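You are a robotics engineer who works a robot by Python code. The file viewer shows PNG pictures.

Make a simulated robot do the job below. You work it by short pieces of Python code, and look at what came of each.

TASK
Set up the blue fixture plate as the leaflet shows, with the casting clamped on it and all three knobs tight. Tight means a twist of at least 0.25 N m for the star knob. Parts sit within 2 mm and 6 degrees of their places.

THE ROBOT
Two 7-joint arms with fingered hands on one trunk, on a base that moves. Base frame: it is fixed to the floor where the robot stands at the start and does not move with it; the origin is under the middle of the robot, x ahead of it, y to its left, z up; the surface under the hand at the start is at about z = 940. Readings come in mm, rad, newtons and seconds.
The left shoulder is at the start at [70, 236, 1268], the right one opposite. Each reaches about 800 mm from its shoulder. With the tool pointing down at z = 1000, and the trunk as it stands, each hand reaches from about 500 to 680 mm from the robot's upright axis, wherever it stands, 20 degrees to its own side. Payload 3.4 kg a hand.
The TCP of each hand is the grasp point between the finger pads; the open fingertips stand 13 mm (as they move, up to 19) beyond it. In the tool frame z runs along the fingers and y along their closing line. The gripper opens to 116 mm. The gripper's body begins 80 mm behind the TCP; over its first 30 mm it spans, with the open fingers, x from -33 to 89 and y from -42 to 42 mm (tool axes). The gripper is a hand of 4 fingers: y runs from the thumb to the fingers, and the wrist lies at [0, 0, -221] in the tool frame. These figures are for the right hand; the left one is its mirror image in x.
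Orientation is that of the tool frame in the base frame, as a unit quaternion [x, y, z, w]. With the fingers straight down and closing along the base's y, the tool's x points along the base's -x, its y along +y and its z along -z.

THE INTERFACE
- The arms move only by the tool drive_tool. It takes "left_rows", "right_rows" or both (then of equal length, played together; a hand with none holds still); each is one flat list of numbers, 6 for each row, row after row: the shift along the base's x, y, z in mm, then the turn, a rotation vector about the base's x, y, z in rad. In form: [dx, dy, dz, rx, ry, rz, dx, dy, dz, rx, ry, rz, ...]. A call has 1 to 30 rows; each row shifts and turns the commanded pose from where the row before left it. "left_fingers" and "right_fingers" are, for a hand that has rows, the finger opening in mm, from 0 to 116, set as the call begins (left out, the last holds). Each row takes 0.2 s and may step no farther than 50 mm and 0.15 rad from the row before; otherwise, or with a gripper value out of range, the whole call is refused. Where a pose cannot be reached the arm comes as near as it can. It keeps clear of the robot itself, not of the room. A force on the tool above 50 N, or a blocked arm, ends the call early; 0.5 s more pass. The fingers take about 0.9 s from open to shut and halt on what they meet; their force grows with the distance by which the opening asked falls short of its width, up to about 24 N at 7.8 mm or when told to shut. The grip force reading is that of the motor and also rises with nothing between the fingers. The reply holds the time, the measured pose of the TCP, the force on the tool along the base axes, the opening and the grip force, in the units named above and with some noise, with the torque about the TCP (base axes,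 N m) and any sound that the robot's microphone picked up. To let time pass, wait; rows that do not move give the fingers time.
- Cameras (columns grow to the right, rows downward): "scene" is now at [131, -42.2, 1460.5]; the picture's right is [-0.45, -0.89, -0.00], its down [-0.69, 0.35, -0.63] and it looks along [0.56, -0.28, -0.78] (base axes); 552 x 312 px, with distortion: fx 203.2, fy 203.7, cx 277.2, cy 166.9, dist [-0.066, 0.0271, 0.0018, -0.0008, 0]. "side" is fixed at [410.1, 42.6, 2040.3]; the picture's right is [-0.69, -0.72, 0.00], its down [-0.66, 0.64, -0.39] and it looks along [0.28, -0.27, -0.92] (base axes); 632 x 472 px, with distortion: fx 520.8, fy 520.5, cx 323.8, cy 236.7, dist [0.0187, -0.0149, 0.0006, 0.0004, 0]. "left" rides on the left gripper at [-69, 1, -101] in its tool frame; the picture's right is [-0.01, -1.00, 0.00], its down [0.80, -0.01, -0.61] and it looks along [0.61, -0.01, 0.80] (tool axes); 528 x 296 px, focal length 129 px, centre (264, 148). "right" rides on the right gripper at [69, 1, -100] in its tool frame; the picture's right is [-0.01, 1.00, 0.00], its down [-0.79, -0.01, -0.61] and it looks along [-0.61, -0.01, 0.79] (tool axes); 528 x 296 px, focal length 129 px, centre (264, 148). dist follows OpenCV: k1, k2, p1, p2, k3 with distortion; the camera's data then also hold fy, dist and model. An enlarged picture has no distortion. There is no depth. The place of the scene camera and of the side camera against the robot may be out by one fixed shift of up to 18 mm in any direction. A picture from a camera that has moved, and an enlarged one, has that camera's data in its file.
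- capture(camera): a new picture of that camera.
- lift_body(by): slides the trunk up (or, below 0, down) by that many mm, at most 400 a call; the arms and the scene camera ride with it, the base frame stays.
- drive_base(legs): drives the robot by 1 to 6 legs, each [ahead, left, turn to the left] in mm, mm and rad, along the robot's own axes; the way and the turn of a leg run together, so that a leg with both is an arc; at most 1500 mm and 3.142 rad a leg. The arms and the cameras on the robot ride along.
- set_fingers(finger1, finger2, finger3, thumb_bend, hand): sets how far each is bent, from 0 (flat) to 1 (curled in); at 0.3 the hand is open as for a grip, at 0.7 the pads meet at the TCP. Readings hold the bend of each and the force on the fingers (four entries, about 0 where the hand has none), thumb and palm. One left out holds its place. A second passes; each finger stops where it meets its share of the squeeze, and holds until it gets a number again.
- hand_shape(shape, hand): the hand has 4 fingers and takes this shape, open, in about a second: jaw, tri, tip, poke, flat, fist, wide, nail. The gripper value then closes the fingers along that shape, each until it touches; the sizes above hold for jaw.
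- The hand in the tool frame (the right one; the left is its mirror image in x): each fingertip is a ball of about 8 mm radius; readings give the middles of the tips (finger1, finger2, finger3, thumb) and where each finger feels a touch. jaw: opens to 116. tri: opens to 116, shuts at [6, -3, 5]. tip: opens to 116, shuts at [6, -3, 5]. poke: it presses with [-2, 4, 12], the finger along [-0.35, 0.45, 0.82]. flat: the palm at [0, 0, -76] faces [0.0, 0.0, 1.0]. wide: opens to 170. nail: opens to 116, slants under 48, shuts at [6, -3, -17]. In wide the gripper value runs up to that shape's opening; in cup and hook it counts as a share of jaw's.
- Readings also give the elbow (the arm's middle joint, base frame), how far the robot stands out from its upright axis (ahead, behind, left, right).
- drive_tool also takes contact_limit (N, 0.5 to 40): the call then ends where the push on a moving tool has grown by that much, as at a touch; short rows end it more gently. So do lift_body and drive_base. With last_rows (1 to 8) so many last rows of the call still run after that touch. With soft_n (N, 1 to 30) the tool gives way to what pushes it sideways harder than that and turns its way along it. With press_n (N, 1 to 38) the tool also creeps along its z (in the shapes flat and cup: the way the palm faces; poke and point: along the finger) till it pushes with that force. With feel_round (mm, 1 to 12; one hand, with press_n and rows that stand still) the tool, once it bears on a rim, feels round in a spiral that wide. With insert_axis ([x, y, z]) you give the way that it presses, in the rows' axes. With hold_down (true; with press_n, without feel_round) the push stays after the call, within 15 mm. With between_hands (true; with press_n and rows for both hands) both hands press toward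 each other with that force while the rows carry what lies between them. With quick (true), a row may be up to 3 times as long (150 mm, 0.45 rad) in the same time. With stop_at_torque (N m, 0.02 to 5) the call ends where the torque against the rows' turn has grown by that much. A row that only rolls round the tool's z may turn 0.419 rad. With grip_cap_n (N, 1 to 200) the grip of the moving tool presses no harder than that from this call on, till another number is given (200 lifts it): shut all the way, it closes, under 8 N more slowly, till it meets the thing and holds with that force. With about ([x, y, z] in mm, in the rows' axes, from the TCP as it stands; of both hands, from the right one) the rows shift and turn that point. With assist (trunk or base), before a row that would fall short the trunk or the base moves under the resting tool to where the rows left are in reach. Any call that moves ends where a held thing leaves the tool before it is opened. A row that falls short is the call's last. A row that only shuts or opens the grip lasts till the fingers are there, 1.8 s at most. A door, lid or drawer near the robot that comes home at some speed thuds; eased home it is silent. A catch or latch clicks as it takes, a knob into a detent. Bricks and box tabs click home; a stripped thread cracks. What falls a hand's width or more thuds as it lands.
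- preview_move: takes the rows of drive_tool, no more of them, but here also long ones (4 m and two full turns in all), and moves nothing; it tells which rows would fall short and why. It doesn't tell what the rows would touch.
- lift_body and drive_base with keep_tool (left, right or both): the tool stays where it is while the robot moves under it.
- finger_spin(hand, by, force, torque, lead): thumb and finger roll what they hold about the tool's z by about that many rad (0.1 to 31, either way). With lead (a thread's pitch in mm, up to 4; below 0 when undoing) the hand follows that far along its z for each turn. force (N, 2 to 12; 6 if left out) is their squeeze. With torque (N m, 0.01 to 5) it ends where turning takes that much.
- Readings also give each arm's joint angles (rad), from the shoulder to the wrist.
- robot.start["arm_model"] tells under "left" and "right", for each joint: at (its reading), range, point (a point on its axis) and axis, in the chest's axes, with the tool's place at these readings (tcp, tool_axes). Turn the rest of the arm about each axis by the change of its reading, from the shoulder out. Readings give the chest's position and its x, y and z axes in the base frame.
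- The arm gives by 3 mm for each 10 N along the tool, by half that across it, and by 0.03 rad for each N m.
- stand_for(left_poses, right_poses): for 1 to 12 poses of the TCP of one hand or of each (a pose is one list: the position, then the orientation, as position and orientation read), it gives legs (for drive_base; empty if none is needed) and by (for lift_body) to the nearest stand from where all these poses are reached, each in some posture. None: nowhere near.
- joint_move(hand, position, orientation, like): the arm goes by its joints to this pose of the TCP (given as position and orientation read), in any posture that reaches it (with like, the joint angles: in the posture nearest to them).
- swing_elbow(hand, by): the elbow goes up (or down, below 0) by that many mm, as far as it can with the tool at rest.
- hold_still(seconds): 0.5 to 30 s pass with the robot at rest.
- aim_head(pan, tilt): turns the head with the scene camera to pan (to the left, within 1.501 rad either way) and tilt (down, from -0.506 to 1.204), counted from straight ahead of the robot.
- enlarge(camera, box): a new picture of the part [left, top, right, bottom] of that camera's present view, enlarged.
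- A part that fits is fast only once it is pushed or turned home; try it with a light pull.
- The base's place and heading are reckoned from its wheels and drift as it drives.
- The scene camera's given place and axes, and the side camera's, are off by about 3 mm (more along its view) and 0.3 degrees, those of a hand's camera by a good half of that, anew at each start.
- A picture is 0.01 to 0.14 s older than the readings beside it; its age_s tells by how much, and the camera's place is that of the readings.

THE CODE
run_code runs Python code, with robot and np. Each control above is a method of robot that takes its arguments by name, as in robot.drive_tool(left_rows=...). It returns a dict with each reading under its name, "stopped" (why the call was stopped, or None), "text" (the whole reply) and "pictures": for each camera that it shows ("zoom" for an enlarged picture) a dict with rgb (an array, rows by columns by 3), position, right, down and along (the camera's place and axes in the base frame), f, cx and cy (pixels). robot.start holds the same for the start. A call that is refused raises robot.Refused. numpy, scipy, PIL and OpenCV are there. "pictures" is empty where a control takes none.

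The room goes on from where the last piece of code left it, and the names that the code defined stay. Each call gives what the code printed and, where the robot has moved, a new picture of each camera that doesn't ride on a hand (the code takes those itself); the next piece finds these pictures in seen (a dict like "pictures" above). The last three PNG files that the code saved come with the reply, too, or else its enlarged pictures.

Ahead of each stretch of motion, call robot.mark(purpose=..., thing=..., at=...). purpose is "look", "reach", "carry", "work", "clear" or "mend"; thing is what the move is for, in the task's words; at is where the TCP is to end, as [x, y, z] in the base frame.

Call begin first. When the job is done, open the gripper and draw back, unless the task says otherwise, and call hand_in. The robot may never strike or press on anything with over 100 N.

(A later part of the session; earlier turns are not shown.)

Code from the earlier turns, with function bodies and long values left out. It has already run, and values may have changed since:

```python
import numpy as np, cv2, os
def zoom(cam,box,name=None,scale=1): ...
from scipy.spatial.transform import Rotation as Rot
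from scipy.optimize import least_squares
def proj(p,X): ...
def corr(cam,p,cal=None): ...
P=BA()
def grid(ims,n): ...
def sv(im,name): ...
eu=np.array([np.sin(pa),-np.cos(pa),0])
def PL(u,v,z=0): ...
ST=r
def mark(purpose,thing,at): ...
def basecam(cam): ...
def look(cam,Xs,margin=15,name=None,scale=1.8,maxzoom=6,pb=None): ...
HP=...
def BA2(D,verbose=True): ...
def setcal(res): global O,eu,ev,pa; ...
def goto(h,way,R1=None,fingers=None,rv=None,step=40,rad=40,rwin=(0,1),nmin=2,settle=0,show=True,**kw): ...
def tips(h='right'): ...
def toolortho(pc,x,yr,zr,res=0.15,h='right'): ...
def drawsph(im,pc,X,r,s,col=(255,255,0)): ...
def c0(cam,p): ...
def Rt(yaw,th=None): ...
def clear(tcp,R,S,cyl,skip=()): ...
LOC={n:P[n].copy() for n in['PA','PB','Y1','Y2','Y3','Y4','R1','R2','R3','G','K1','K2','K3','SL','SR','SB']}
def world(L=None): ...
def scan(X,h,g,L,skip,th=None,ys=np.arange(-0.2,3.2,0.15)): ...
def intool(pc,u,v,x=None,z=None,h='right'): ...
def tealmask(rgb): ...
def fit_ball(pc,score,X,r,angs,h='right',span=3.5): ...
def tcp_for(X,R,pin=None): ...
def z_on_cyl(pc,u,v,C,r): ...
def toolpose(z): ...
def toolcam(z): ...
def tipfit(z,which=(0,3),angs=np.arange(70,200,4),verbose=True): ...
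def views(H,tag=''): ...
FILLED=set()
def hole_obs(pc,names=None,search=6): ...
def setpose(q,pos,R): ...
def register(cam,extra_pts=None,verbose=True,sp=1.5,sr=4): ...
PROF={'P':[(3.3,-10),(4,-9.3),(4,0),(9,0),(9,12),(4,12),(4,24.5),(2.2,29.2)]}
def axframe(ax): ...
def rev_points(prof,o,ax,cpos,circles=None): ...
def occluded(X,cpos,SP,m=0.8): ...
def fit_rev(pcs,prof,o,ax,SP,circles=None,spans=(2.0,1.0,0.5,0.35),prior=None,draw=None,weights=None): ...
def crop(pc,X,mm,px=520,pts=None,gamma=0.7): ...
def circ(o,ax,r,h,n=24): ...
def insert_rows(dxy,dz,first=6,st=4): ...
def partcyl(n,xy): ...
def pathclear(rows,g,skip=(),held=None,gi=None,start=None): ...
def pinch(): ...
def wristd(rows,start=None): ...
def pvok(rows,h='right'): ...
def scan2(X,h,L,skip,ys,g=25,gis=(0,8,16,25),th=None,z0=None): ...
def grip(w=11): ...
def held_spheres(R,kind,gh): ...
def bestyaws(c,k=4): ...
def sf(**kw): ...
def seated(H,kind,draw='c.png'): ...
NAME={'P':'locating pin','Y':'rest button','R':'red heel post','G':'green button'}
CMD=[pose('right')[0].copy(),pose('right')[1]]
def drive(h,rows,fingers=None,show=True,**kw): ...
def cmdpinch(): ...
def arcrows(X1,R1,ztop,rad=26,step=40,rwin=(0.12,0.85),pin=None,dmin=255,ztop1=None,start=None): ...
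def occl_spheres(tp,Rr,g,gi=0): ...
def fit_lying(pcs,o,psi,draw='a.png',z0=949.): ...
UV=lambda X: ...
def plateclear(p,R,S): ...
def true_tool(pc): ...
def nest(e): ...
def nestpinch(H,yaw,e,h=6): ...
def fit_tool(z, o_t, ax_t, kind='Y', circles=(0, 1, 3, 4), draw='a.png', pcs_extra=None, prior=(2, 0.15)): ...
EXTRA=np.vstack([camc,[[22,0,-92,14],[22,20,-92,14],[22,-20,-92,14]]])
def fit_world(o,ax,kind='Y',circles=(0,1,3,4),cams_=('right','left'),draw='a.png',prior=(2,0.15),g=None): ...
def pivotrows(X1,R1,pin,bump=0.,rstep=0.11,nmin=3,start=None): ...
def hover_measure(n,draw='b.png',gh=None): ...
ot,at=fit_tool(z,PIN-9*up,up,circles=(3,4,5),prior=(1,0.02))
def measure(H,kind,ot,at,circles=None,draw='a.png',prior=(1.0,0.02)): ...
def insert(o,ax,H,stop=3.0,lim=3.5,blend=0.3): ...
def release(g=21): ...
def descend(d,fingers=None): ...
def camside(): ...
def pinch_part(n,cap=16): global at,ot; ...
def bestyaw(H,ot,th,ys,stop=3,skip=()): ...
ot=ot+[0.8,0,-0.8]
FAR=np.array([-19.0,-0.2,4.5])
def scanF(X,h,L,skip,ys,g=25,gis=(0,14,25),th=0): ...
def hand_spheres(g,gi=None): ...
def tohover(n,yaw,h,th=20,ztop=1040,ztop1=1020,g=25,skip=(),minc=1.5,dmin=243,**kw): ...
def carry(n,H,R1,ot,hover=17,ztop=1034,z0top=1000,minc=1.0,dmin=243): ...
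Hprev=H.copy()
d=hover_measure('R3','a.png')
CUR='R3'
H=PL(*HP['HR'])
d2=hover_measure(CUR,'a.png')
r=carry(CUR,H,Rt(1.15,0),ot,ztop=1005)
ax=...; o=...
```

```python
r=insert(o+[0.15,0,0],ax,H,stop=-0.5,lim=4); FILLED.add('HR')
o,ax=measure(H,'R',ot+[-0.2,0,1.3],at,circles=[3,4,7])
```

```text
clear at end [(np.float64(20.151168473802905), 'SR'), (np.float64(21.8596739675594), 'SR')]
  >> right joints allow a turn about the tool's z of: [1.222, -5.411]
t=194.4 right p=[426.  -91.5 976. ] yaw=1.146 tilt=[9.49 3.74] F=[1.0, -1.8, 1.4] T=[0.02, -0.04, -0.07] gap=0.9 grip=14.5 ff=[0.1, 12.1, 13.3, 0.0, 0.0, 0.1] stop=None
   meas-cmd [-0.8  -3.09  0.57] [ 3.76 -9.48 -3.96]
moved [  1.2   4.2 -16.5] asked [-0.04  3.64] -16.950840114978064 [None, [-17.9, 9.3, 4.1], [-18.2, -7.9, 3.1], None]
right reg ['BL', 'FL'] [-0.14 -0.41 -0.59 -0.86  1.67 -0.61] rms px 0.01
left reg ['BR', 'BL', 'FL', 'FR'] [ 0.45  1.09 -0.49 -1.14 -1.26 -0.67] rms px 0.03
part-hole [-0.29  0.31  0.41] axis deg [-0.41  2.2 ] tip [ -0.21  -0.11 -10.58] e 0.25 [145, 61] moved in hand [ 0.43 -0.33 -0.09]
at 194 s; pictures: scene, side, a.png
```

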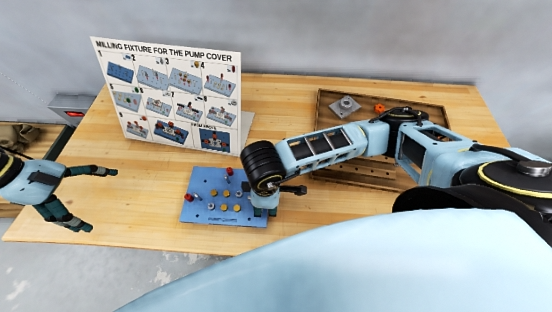

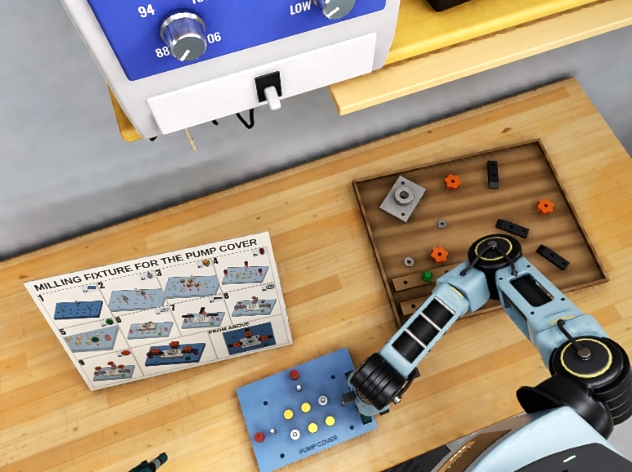

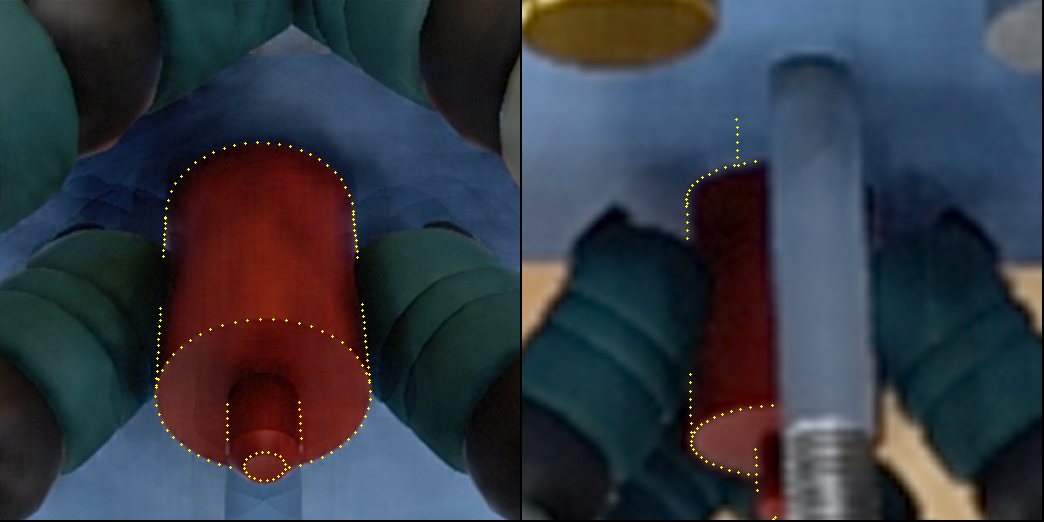

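```python
import inspect
release(26); LOC['R3']=H.copy(); Hprev=H.copy()
print(scanF(np.r_[LOC['G'][:2],958],11,LOC,('G',),np.arange(0.2,1.4,0.2),g=30,gis=(0,30)))
tohover('G',0.6,15,th=0,skip=('R3',),g=26,ztop=1046)
seated(Hprev,'R')
d=hover_measure('G')
```

```text
>> right joints allow a turn about the tool's z of: [1.222, -5.411]
t=195.6 right p=[426.  -90.5 976.4] yaw=1.146 tilt=[9.49 3.74] F=[-0.6, 0.1, 0.6] T=[-0.03, 0.03, 0.02] gap=26.7 grip=0.0 ff=[0.0, 0.1, 0.1, 0.0, 0.0, 0.0] stop=None
   meas-cmd [-0.8  -2.09  0.97] [ 3.76 -9.48 -3.96]
None
[11.11 11.6  11.16  3.63 -2.72 -5.8 ]
arc rows 12 bow 0 wrist d 253.0 312.0
clear (np.float64(19.7), 'SR', 0) True
  >> right joints allow a turn about the tool's z of: [1.222, -4.538]
t=199.7 right p=[ 493.2 -383.3  999.5] yaw=0.605 tilt=[ 5.01 -2.63] F=[0.5, 0.2, -0.2] T=[-0.01, 0.01, 0.01] gap=26.9 grip=0.0 ff=[0.1, 0.0, 0.0, 0.0, 0.1, 0.0] stop=None
   meas-cmd [ 0.46 -3.44  0.  ] [-2.64 -5.    4.93]
seated? [-0.06  0.25  0.01] [-0.09  0.01] e 0.18 [103, 165]
part base [ 509.65 -368.36  957.68] off map [ 1.11  0.94 -0.32] e 0.33 [178] pinch(cam) [ 510.88 -372.89  995.38] (read) [ 508.96 -372.67  995.05] (cmd) [ 508.53 -369.3   995.  ] delta [ -1.23   4.53 -26.7 ]
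at 200 s; pictures: scene, side, c.png, b.png
```

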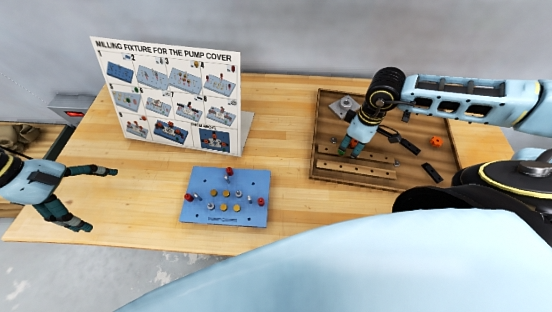

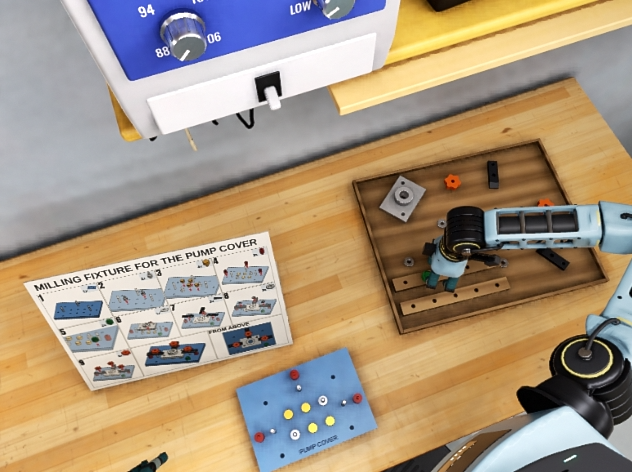

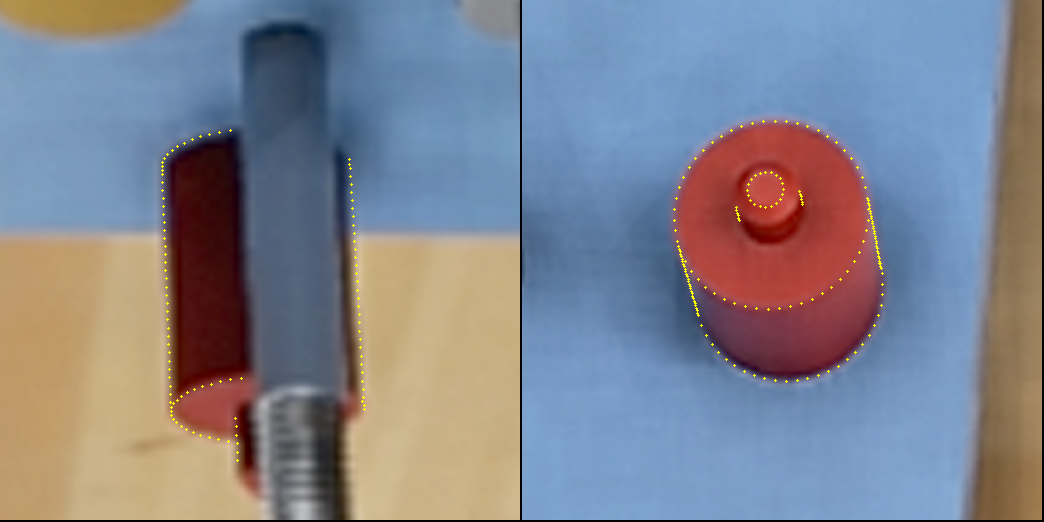

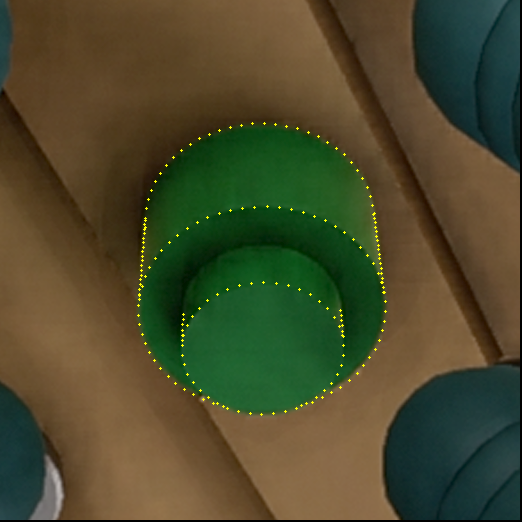

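```python
CUR='G'
descend(d,fingers=30)
pinch_part('G',cap=14)
```

```text
>> right joints allow a turn about the tool's z of: [1.222, -4.712]
t=201.3 right p=[ 492.3 -377.6  974. ] yaw=0.605 tilt=[ 5.01 -2.63] F=[0.5, -0.1, -0.2] T=[-0.02, 0.01, -0.05] gap=30.4 grip=0.0 ff=[0.0, 0.0, 0.0, 0.1, 0.1, 0.1] stop=None
   meas-cmd [ 0.79 -2.27  1.2 ] [-2.64 -5.    4.93]
  >> right joints allow a turn about the tool's z of: [1.222, -4.712]
   meas-cmd [ 1.09 -2.47  1.  ] [-2.64 -5.    4.93]
  >> right joints allow a turn about the tool's z of: [1.222, -4.712]
t=203.7 right p=[ 492.5 -377.8  973.8] yaw=0.605 tilt=[ 5.01 -2.63] F=[0.6, 0.4, -0.7] T=[-0.02, 0.0, -0.02] gap=3.7 grip=14.2 ff=[0.1, 12.1, 12.3, 0.1, 0.0, 0.1] stop=None
   meas-cmd [ 0.99 -2.47  1.  ] [-2.64 -5.    4.93]
[None, [-18.2, 10.4, 4.0], [-17.1, -12.0, 3.5], None] [[18.8, 6.0, 3.8], [-18.7, 14.5, 4.2], [-19.0, -17.0, 3.4], [19.1, -4.0, 4.1]]
in tool: shoulder [-17.91  -0.67  15.48] head mid [-17.79  -0.61   9.48] axis [ 0.02  0.01 -1.  ] e 0.30 [64]
base from pinch: camera side 1.07, z -10.98
at 204 s; pictures: scene, side, b.png
```

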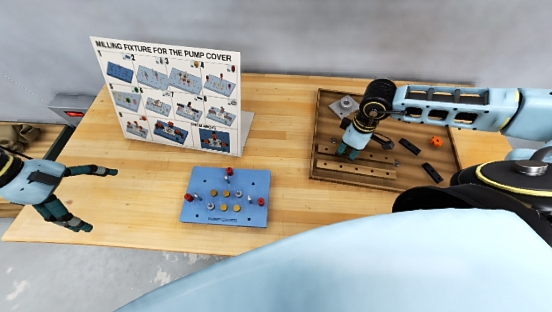

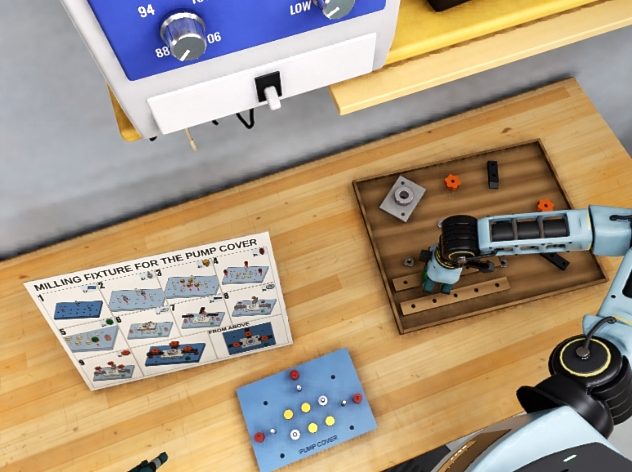

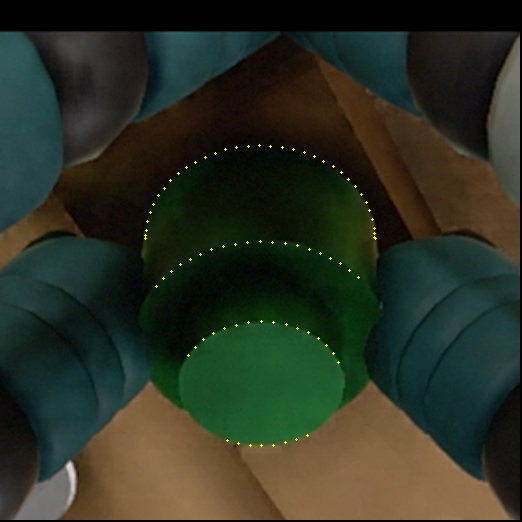

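```python
H=PL(*HP['FR'])
print(scanF(H,11,{k:v for k,v in LOC.items() if k!='G'},('G',),np.arange(0.2,1.0,0.1),g=29,gis=(0,29)))
carry('G',H,Rt(0.5,0),ot,hover=17,ztop=1012,z0top=1000)
o,ax=measure(H,'G',ot,at)
```

```text
[10.97  8.92  7.4   6.51  6.33  5.81  1.92 -1.88]
arc rows 12 bow 0 wrist d 247.0 315.0
clear (np.float64(13.2), 'R3:t', 10) True
  >> right joints allow a turn about the tool's z of: [0.349, -6.109]
t=208.2 right p=[387.3 -39.3 993.5] yaw=0.505 tilt=[ 6.81 -2.37] F=[0.4, 0.2, -0.6] T=[-0.01, 0.01, -0.01] gap=3.5 grip=14.8 ff=[0.0, 12.9, 12.6, 0.0, 0.1, 0.1] stop=None
   meas-cmd [ 0.1  -0.62  0.97] [-2.39 -6.8   5.48]
[None, [-17.8, 10.3, 4.2], [-16.8, -10.0, 4.0], None] [[18.8, 6.0, 3.8], [-18.7, 14.5, 4.2], [-19.5, -16.3, 3.9], [19.1, -4.0, 4.1]]
right reg ['BL'] [-0.19  0.75  0.4   1.07 -0.46  1.38] rms px 0.01
left reg ['BR', 'BL', 'FL'] [ 0.25  0.42 -0.38 -0.11  0.69 -0.53] rms px 0.02
part-hole [ 0.31 -1.76 19.17] axis deg [-2.86 -0.34] tip [ 0.86 -1.69  8.19] e 0.37 [127, 122] moved in hand [ 0.99  0.24 -0.71]
at 208 s; pictures: scene, side, a.png
```

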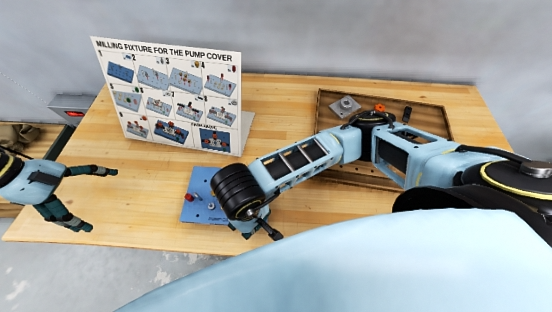

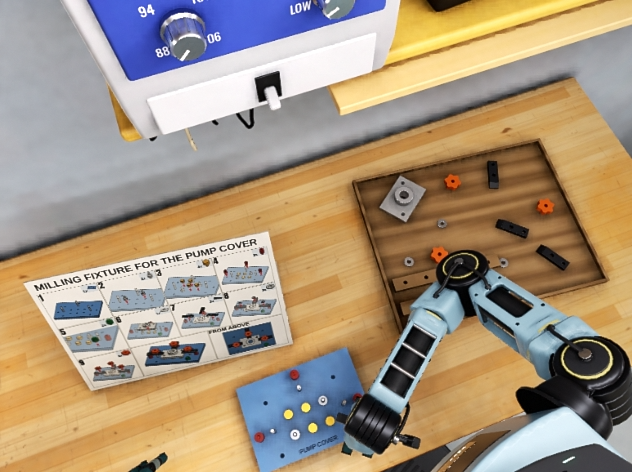

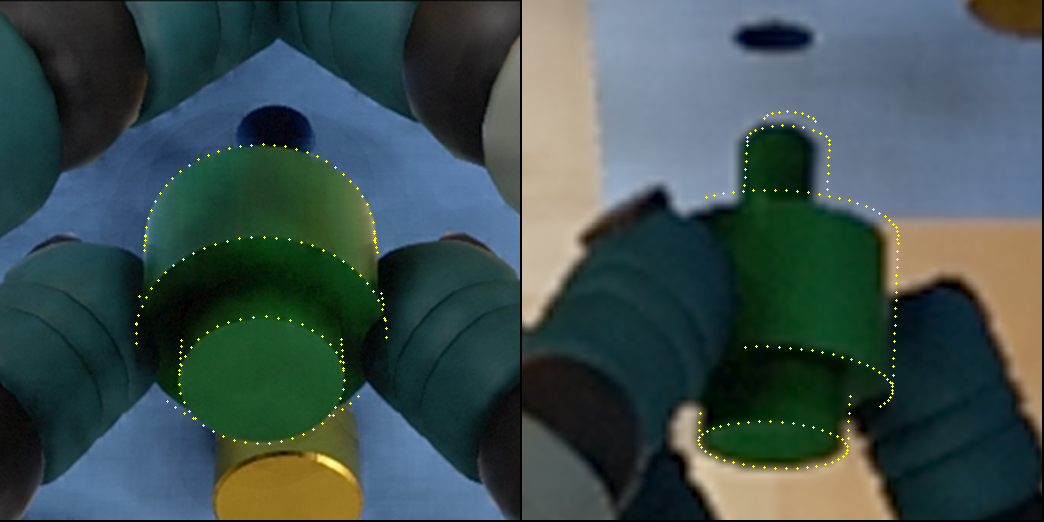

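```python
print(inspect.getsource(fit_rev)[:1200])
fr=register('right'); fl=register('left')
zr=fr(look('right',[H+[0,0,20],H],margin=14)); zl=fl(look('left',[H+[0,0,20]]))
tp,Rr=true_tool(fr(basecam('right'))); SP=occl_spheres(tp,Rr,15)
print('hole px',proj(zl,H),hole_obs(zl))
for rb in (10.6,11.0):
  for pl in (10,11):
    prof=[(2.5,-pl),(4,-pl+2),(4,0),(rb,0),(rb,15),(7,15),(7,21)]
    o,ax,e,nn=fit_rev([zr,zl],prof,H+[-0.5,-1.7,19],[0,0,1],SP,circles=[0,1,3,4,6],draw='a.png' if (rb,pl)==(11.0,10) else None,prior=(1.5,0.03),spans=(1.5,0.8,0.5,0.3))
    print(rb,pl,o-H,np.degrees(ax[:2]),e,nn)
sv(grid([crop(zr,H+[0,0,12],45,pts=circ(H,np.array([0,0,1.]),4.15,0)),crop(zl,H+[0,0,18],50,pts=circ(H,np.array([0,0,1.]),4.15,0))],2),'b.png')
```

```text
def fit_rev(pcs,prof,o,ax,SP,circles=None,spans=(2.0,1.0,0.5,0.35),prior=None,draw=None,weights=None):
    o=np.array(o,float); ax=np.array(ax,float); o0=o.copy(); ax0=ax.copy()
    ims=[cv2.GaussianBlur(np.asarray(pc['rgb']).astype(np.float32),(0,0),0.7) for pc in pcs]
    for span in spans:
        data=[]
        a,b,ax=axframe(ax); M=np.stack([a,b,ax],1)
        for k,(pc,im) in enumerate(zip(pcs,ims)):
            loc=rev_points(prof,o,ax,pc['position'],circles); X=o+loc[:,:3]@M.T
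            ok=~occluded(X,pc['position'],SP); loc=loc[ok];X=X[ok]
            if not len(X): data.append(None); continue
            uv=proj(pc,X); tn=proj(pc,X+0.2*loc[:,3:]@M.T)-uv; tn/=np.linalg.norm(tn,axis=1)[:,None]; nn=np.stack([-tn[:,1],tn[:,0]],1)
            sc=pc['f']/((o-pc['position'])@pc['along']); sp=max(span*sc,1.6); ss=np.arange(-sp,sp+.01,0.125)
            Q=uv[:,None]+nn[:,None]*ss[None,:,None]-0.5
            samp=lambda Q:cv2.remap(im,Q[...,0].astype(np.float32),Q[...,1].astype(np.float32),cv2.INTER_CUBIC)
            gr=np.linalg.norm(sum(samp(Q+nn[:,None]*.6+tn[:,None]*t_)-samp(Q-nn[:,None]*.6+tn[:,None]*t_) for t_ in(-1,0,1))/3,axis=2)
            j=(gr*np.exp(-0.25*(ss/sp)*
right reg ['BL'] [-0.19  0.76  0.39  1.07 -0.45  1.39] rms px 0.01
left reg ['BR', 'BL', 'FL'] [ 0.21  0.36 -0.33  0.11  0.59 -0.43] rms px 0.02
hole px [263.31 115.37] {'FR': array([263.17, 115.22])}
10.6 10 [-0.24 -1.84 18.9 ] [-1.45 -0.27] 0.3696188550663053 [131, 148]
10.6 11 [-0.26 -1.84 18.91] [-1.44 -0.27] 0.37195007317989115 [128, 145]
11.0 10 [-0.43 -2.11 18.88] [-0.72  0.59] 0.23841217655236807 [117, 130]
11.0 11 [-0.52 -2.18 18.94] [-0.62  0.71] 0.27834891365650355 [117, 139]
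at 208 s; pictures: a.png, b.png
```

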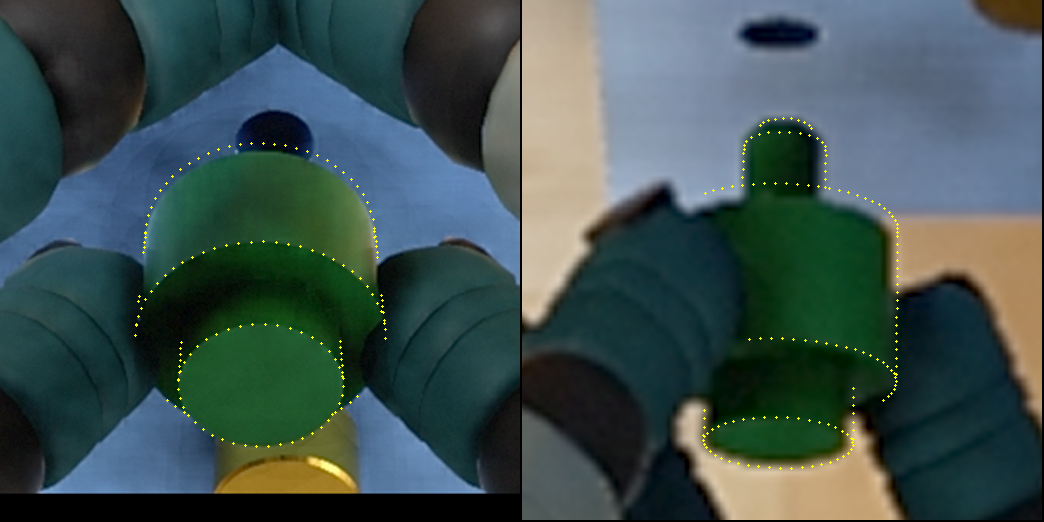

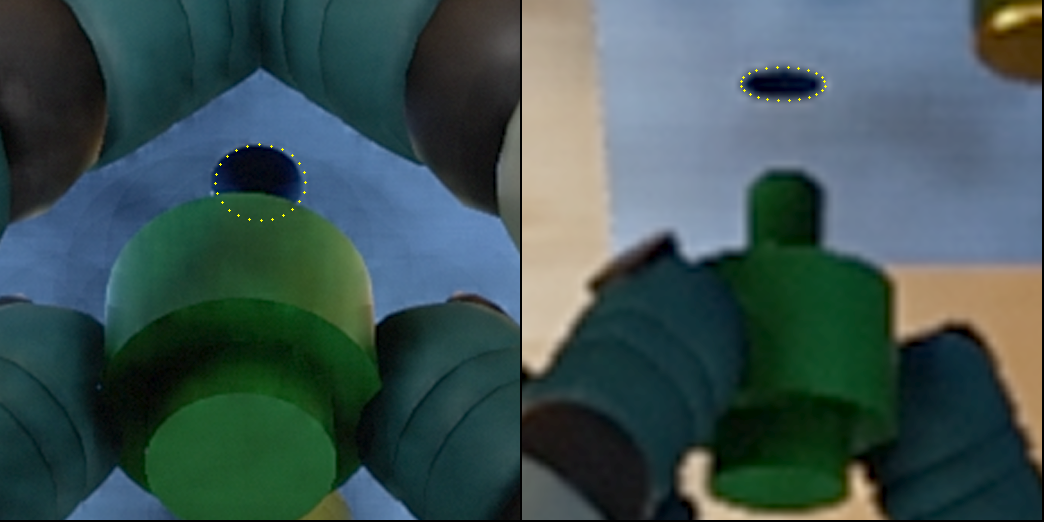

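```python
o=H+[-0.4,-1.85,19.3]; ax=np.array([-0.01,0,1.])
r=insert(o,ax,H,stop=1.0,lim=3.5)
fl=register('left'); zl=fl(look('left',[H+[0,0,10]]))
sv(crop(zl,H+[0,0,10],50,pts=np.vstack([circ(H,np.array([0,0,1.]),11,0),circ(H,np.array([0,0,1.]),7,20)])),'b.png')
```

```text
clear at end [(np.float64(11.437917548295975), 'R3'), (np.float64(9.681503576365442), 'R3')]
  >> right joints allow a turn about the tool's z of: [0.349, -6.109]
t=210.1 right p=[387.1 -39.3 975.4] yaw=0.505 tilt=[ 7.31 -4.31] F=[0.4, 0.5, -1.0] T=[0.01, 0.02, -0.01] gap=3.5 grip=14.5 ff=[0.1, 13.1, 12.6, 0.0, 0.0, 0.0] stop=None
   meas-cmd [-0.42 -2.47  1.17] [-4.33 -7.3   5.48]
moved [ -0.2   0.  -18.1] asked [0.32 1.85] -18.299999999999955 [None, [-17.8, 10.2, 5.0], [-17.4, -10.4, 4.7], None]
left reg ['BL', 'FL'] [ 0.02  0.13 -0.25  0.71 -0.13 -0.01] rms px 0.00
at 210 s; pictures: scene, side, b.png
```

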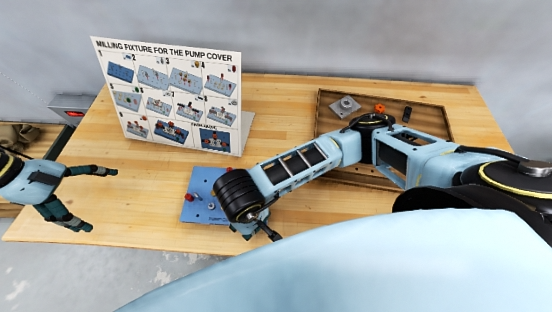

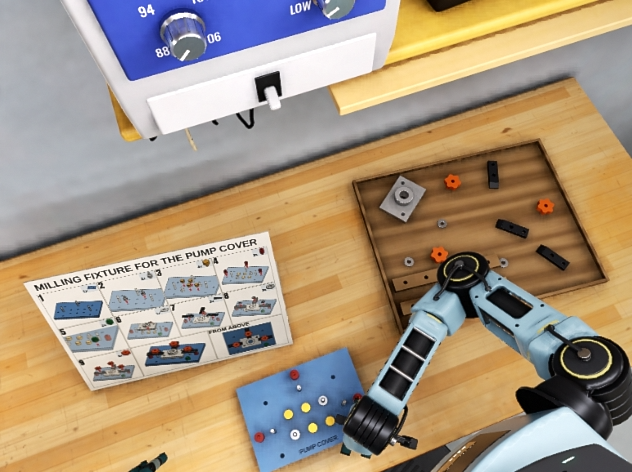

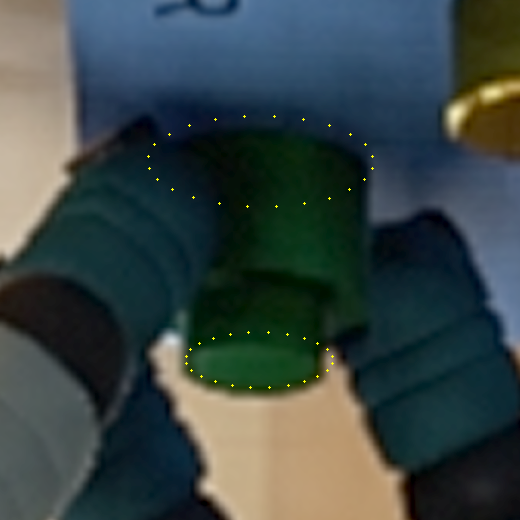

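```python
FILLED.add('FR')
Cc=(P['C1']+P['C2'])/2; print(Cc,P['C1'],P['C2'])
zs=corr('side',look('side',[Cc],margin=65)); zc=corr('scene',look('scene',[Cc],margin=65))
sv(grid([crop(zs,Cc,150,px=600,pts=[P['C1'],P['C2']]),crop(zc,Cc,150,px=600,pts=[P['C1'],P['C2']])],2),'a.png')
zoom('side',[110,290,290,400],'b.png',1.8)
zoom('scene',[110,85,245,160],'c.png',2)
```

```text
[ 677.05 -476.64  957.94] [ 705.14 -506.7   957.95] [ 648.95 -446.58  957.93]
at 210 s; pictures: a.png, b.png, c.png
```

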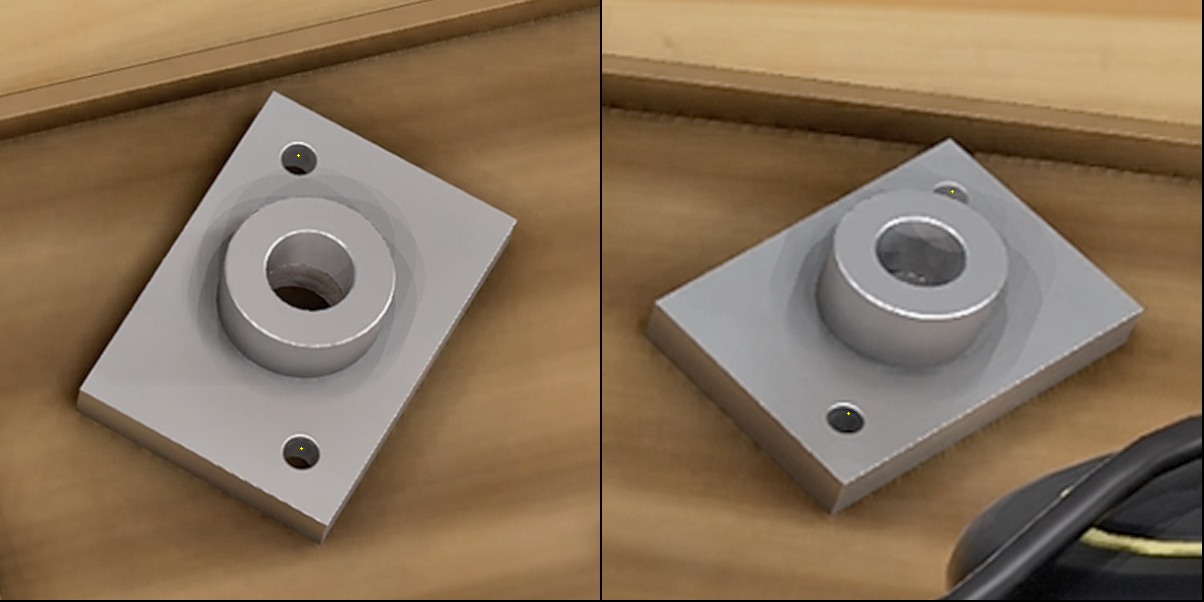

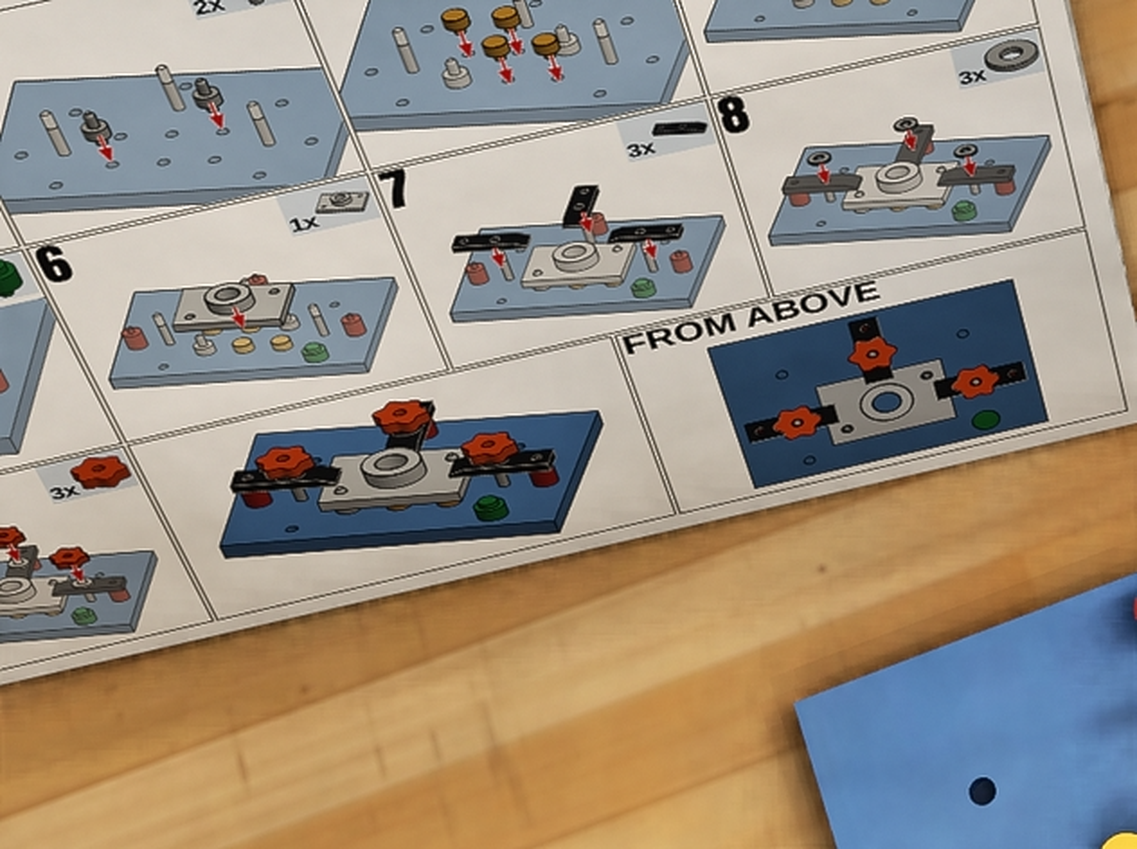

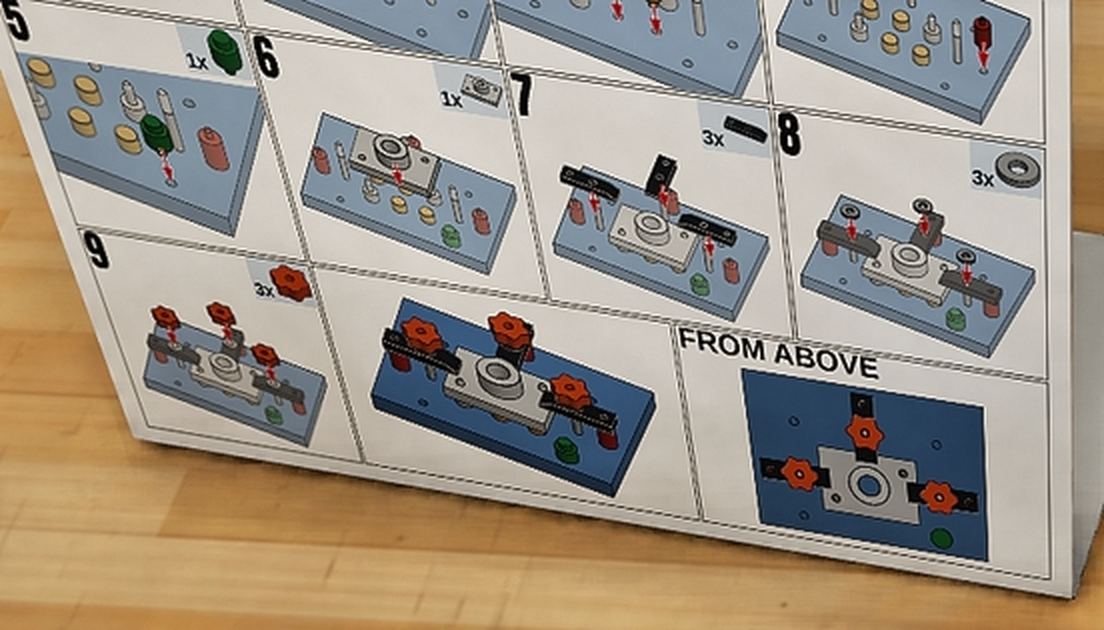

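```python
def L_(a,b,st=1.5,trim=1.0):
    a=np.array(a,float);b=np.array(b,float);L=np.linalg.norm(b-a);t=(b-a)/L
    return np.array([np.r_[a+t*s,t] for s in np.linspace(trim,L-trim,max(2,int(L/st)))])
def C_(c,r,n=None):
    n=n or max(20,int(r*5)); t=np.linspace(0,2*np.pi,n,endpoint=False)
    return np.stack([c[0]+r*np.cos(t),c[1]+r*np.sin(t),c[2]+0*t,-np.sin(t),np.cos(t),0*t],1)
def Sil_(c,r,z0,z1,cl):
    d=cl[:2]-np.array(c[:2]); D=np.linalg.norm(d)
    if D<r*1.05: return np.zeros((0,6))
    t0=np.arctan2(d[1],d[0]); dt=np.arccos(r/D)
    return np.vstack([L_([c[0]+r*np.cos(t),c[1]+r*np.sin(t),z0],[c[0]+r*np.cos(t),c[1]+r*np.sin(t),z1],1.0,0.7) for t in(t0+dt,t0-dt)])
def cast_model(par):
    a,b,th,rb,hb,ri,rh=par
    def edges(cl):
        cs=[(a,b),(-a,b),(-a,-b),(a,-b)]; E=[]
        for i in range(4):
            p,q=cs[i],cs[(i+1)%4]; E+=[L_([*p,0],[*q,0]),L_([*p,-th],[*q,-th]),L_([*p,-th],[*p,0])]
        E+=[C_([0,0,hb],rb),C_([0,0,0],rb),C_([0,0,hb],ri),C_([36,20,0],rh,36),C_([-36,-20,0],rh,36),Sil_([0,0],rb,0,hb,cl)]
        return np.vstack(E)
    def inside(Q,m=0.15):
        rr=np.hypot(Q[:,0],Q[:,1])
        fl_=(abs(Q[:,0])<a-m)&(abs(Q[:,1])<b-m)&(Q[:,2]<-m)&(Q[:,2]>-th+m)
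        return (fl_|((rr<rb-m)&(Q[:,2]<hb-m)&(Q[:,2]>-1)))&(rr>ri+m)
    return edges,inside
def vis_edges(model,pos,R,cpos,SP=None,extra_in=None):
    edges,inside=model; cl=R.inv().apply(cpos-pos); E=edges(cl); d=cl-E[:,:3]; d/=np.linalg.norm(d,axis=1)[:,None]; vis=np.ones(len(E),bool)
    for s in np.r_[np.arange(0.6,12,0.5),np.arange(12,110,1.5)]: vis&=~inside(E[:,:3]+d*s)
    if SP is not None and len(SP): vis&=~occluded(pos+R.apply(E[:,:3]),cpos,SP)
    return vis,cl
def edge_search(pc,im,X,T,sp,thr=2.5):
    uv=proj(pc,X); tn=proj(pc,X+0.2*T)-uv; tn/=np.linalg.norm(tn,axis=1)[:,None]+1e-12; nn=np.stack([-tn[:,1],tn[:,0]],1)
    ss=np.arange(-sp,sp+.01,0.125); Q=uv[:,None]+nn[:,None]*ss[None,:,None]-0.5
    samp=lambda Q:cv2.remap(im,Q[...,0].astype(np.float32),Q[...,1].astype(np.float32),cv2.INTER_CUBIC)
    gr=np.linalg.norm(sum(samp(Q+nn[:,None]*.6+tn[:,None]*t_)-samp(Q-nn[:,None]*.6+tn[:,None]*t_) for t_ in(-1,0,1))/3,axis=2)
    j=(gr*np.exp(-0.25*(ss/sp)**2)).argmax(1); st=gr[np.arange(len(j)),j]; Hh,W=im.shape[:2]
    ok=(st>thr)&(j>0)&(j<len(ss)-1)&(uv[:,0]>3)&(uv[:,0]<W-3)&(uv[:,1]>3)&(uv[:,1]<Hh-3)
    return ok,uv+nn*ss[j][:,None],nn,np.sqrt(np.clip(st/15,0.1,1))
def fit_model(pcs,mk,par,pos,R,SP=None,spans=(2,1,0.5,0.35),ppos=(3,3,3),prot=(0.02,0.02,0.1),ppar=None,draw=None,mm=130,shift=0,thr=2.5,gam=1.0):
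    # mk(par)->(edges,inside); ppar: prior sigma for each parameter (None: fixed); shift: free image shift sigma (px) for every camera but the first
    ims=[cv2.GaussianBlur(255*(np.asarray(pc['rgb']).astype(np.float32)/255)**gam,(0,0),0.7) for pc in pcs]
    par0=np.array(par,float); pos0=np.array(pos,float); npar=len(par0) if ppar is not None else 0; nsh=2*(len(pcs)-1) if shift else 0
    x=np.zeros(6+npar+nsh); sig=np.r_[np.broadcast_to(ppos,3),np.broadcast_to(prot,3),ppar if npar else [],[shift]*nsh]
    def un(x):
        qs=[]
        for k,pc in enumerate(pcs):
            q=dict(pc)
            if nsh and k: q['cx']=pc['cx']+x[6+npar+2*k-2]; q['cy']=pc['cy']+x[6+npar+2*k-1]
            qs.append(q)
        return pos0+x[:3],Rot.from_rotvec(x[3:6])*R,par0+(x[6:6+npar] if npar else 0),qs
    for span in spans:
        p_,R_,pa_,qs=un(x); m=mk(pa_); data=[]
        for k,(pc,im) in enumerate(zip(qs,ims)):
            vis,cl=vis_edges(m,p_,R_,pc['position'],SP); E=m[0](cl); idx=np.where(vis)[0]
            if not len(idx): continue
            sc=pc['f']/((p_-pc['position'])@pc['along'])
            ok,e,nn,w=edge_search(pc,im,p_+R_.apply(E[idx,:3]),R_.apply(E[idx,3:]),max(span*sc,1.6),thr)
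            J=None
            if npar:
                J=[]
                for i in range(npar):
                    d=np.zeros(npar); d[i]=1e-4; E2=mk(pa_+d)[0](cl); J.append((E2[idx[ok],:3]-E[idx[ok],:3])/1e-4 if len(E2)==len(E) else (E[idx[ok],:3]-mk(pa_-d)[0](cl)[idx[ok],:3])/1e-4)
                J=np.array(J)
            data.append((k,E[idx[ok],:3],J,e[ok],nn[ok],w[ok]))
        def f(x):
            p2,R2,pa2,q2=un(x); r=[]
            for k,E,J,e,nn,w in data:
                if J is not None: E=E+np.tensordot(pa2-pa_,J,1)
                r.append(((proj(q2[k],p2+R2.apply(E))-e)*nn).sum(1)*w/0.5)
            return np.concatenate(r+[x/sig])
        s=least_squares(f,x,loss='cauchy',f_scale=1.0 if span<1.5 else 4,x_scale=np.minimum(sig,1)); x=s.x
    p_,R_,pa_,qs=un(x)
    if draw:
        m=mk(pa_); out=[]
        for pc in qs:
            vis,cl=vis_edges(m,p_,R_,pc['position'],SP); out.append(crop(pc,p_,mm,px=600,pts=p_+R_.apply(m[0](cl)[vis,:3])))
        sv(grid(out,min(len(out),3)),draw)
    return p_,R_,pa_,float(np.median(np.abs(s.fun))*0.5),[len(d[1]) for d in data],x[6+npar:]
def Rz(a): return Rot.from_rotvec([0,0,a])
def azim(R): v=R.apply([1,0,0]); return np.arctan2(v[1],v[0])
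dC=P['C1']-P['C2']; aC=np.arctan2(dC[1],dC[0])-np.arctan2(20,36); print(aC,np.arctan2(eu[1],eu[0]))
res=fit_model([zs,zc],cast_model,[48,34,12,21,14,11,4.4],Cc+[-0.8,0.3,0],Rz(aC),spans=(3,2,1,0.6,0.4),ppos=(2,2,0.3),prot=(0.002,0.002,0.1),ppar=[3,3,2,3,4,2,0.5],shift=2,draw='a.png')
print(res[0],azim(res[1]),res[2:])
```

```text
-1.3262432710317373 -1.9785696974266398
[ 676.23 -475.79  957.94] -1.3270911738833076 (array([49.96, 34.96, 11.78, 20.85, 17.56, 10.9 ,  4.43]), 0.16265158421541875, [621, 651], array([-0.65,  1.02]))
at 210 s; pictures: a.png
```

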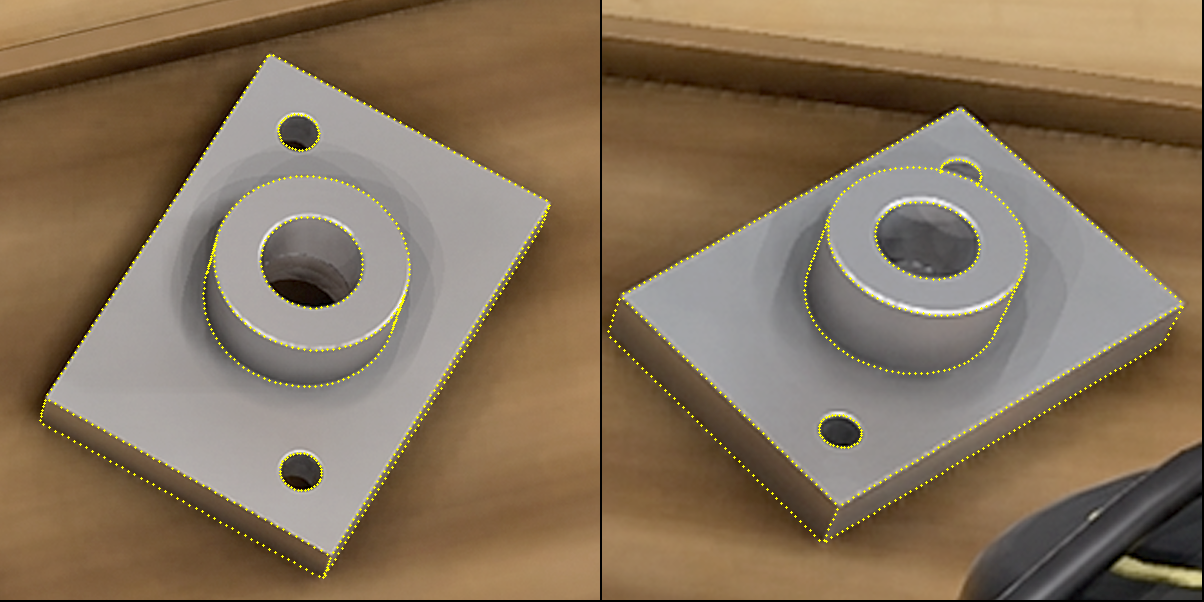

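```python
CPAR=[50,35,12,21,18,11,4.4]; Cpos=np.array([676.23,-475.79,957.94]); CR=Rz(-1.3271)
NAME['C']='casting'
aP=np.arctan2(eu[1],eu[0])
MID=np.array([-0.2,-0.2,4.5])
Hprev=H.copy(); release(29); LOC['G']=H.copy()
PIN=MID.copy(); PAIR='near'
yawC=1.16+(azim(CR)-aP)-0.35; print(yawC)
R1=Rt(yawC,0); X=Cpos+[0,0,11]
up=np.array([[0,0,4,0,0,0],[0,0,11,0,0,0]],float); st=(CMD[0]+[0,0,15],CMD[1])
rows=np.vstack([arcrows(X+[0,0,27],R1,1022,ztop1=1015,dmin=243,start=st,rwin=(0.2,0.9)),np.zeros((1,6))])
c=pathclear(rows,29,skip=('G',),held=EXTRA,start=st); rows=np.vstack([up,rows]); ok=pvok(rows); print('clear',c,ok)
assert ok and c[0]>3
mark('reach','casting',tcp_for(X,R1)); drive('right',rows)
PROF['G']=[(2.5,-11),(4,-9),(4,0),(10.8,0),(10.8,14),(7,14),(7,20)]
seated(Hprev,'G')
z=look('right',[Cpos],margin=62); pc=corr('right',z); tp,Rr=toolpose(z)
S=hand_spheres(ST['right_finger_gap'])[:-2].copy(); S[:,:3]=tp+Rr.apply(S[:,:3])
res=fit_model([pc],cast_model,CPAR,Cpos+[1,1,0],CR,SP=S,spans=(3,2,1,0.6,0.4),ppos=(3,3,2),prot=(0.005,0.005,0.03),draw='a.png')
print(res[0],res[0]-Cpos,azim(res[1]),res[1].apply([0,0,1]),res[3:]); Xp=tp+Rr.apply(PIN); d=res[0]+[0,0,11]-Xp; print('delta',d)
```

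```text
>> right joints allow a turn about the tool's z of: [0.349, -6.109]
t=211.3 right p=[388.  -38.5 975.5] yaw=0.505 tilt=[ 6.81 -2.37] F=[0.0, -0.6, -0.5] T=[0.0, 0.0, -0.02] gap=30.3 grip=0.1 ff=[0.1, 0.0, 0.1, 0.0, 0.0, 0.1] stop=None
   meas-cmd [ 0.48 -1.67  1.27] [-2.39 -6.8   5.48]
None
1.4614696974266401
arc rows 16 bow 0 wrist d 286.0 510.0
clear (np.float64(12.2), 'SR', 2) True
  >> right joints allow a turn about the tool's z of: [2.793, -3.142]
t=216.1 right p=[ 675.2 -477.7 1000.7] yaw=1.463 tilt=[5.8  2.52] F=[-0.1, -0.2, -0.6] T=[-0.02, 0.02, 0.01] gap=30.4 grip=0.2 ff=[0.1, 0.1, 0.0, 0.0, 0.0, 0.0] stop=None
   meas-cmd [-0.81 -1.73  0.26] [ 2.52 -5.8   1.78]
seated? [-0.33 -0.02 -0.33] [0.38 0.  ] e 0.20 [168, 185]
[ 676.14 -475.63  957.86] [-0.09  0.16 -0.08] -1.3275513772894125 [-0. -0.  1.] (0.15717253029253514, [445], array([], dtype=float64))
delta [ -0.83   1.76 -27.95]
at 216 s; pictures: scene, side, c.png, a.png
```

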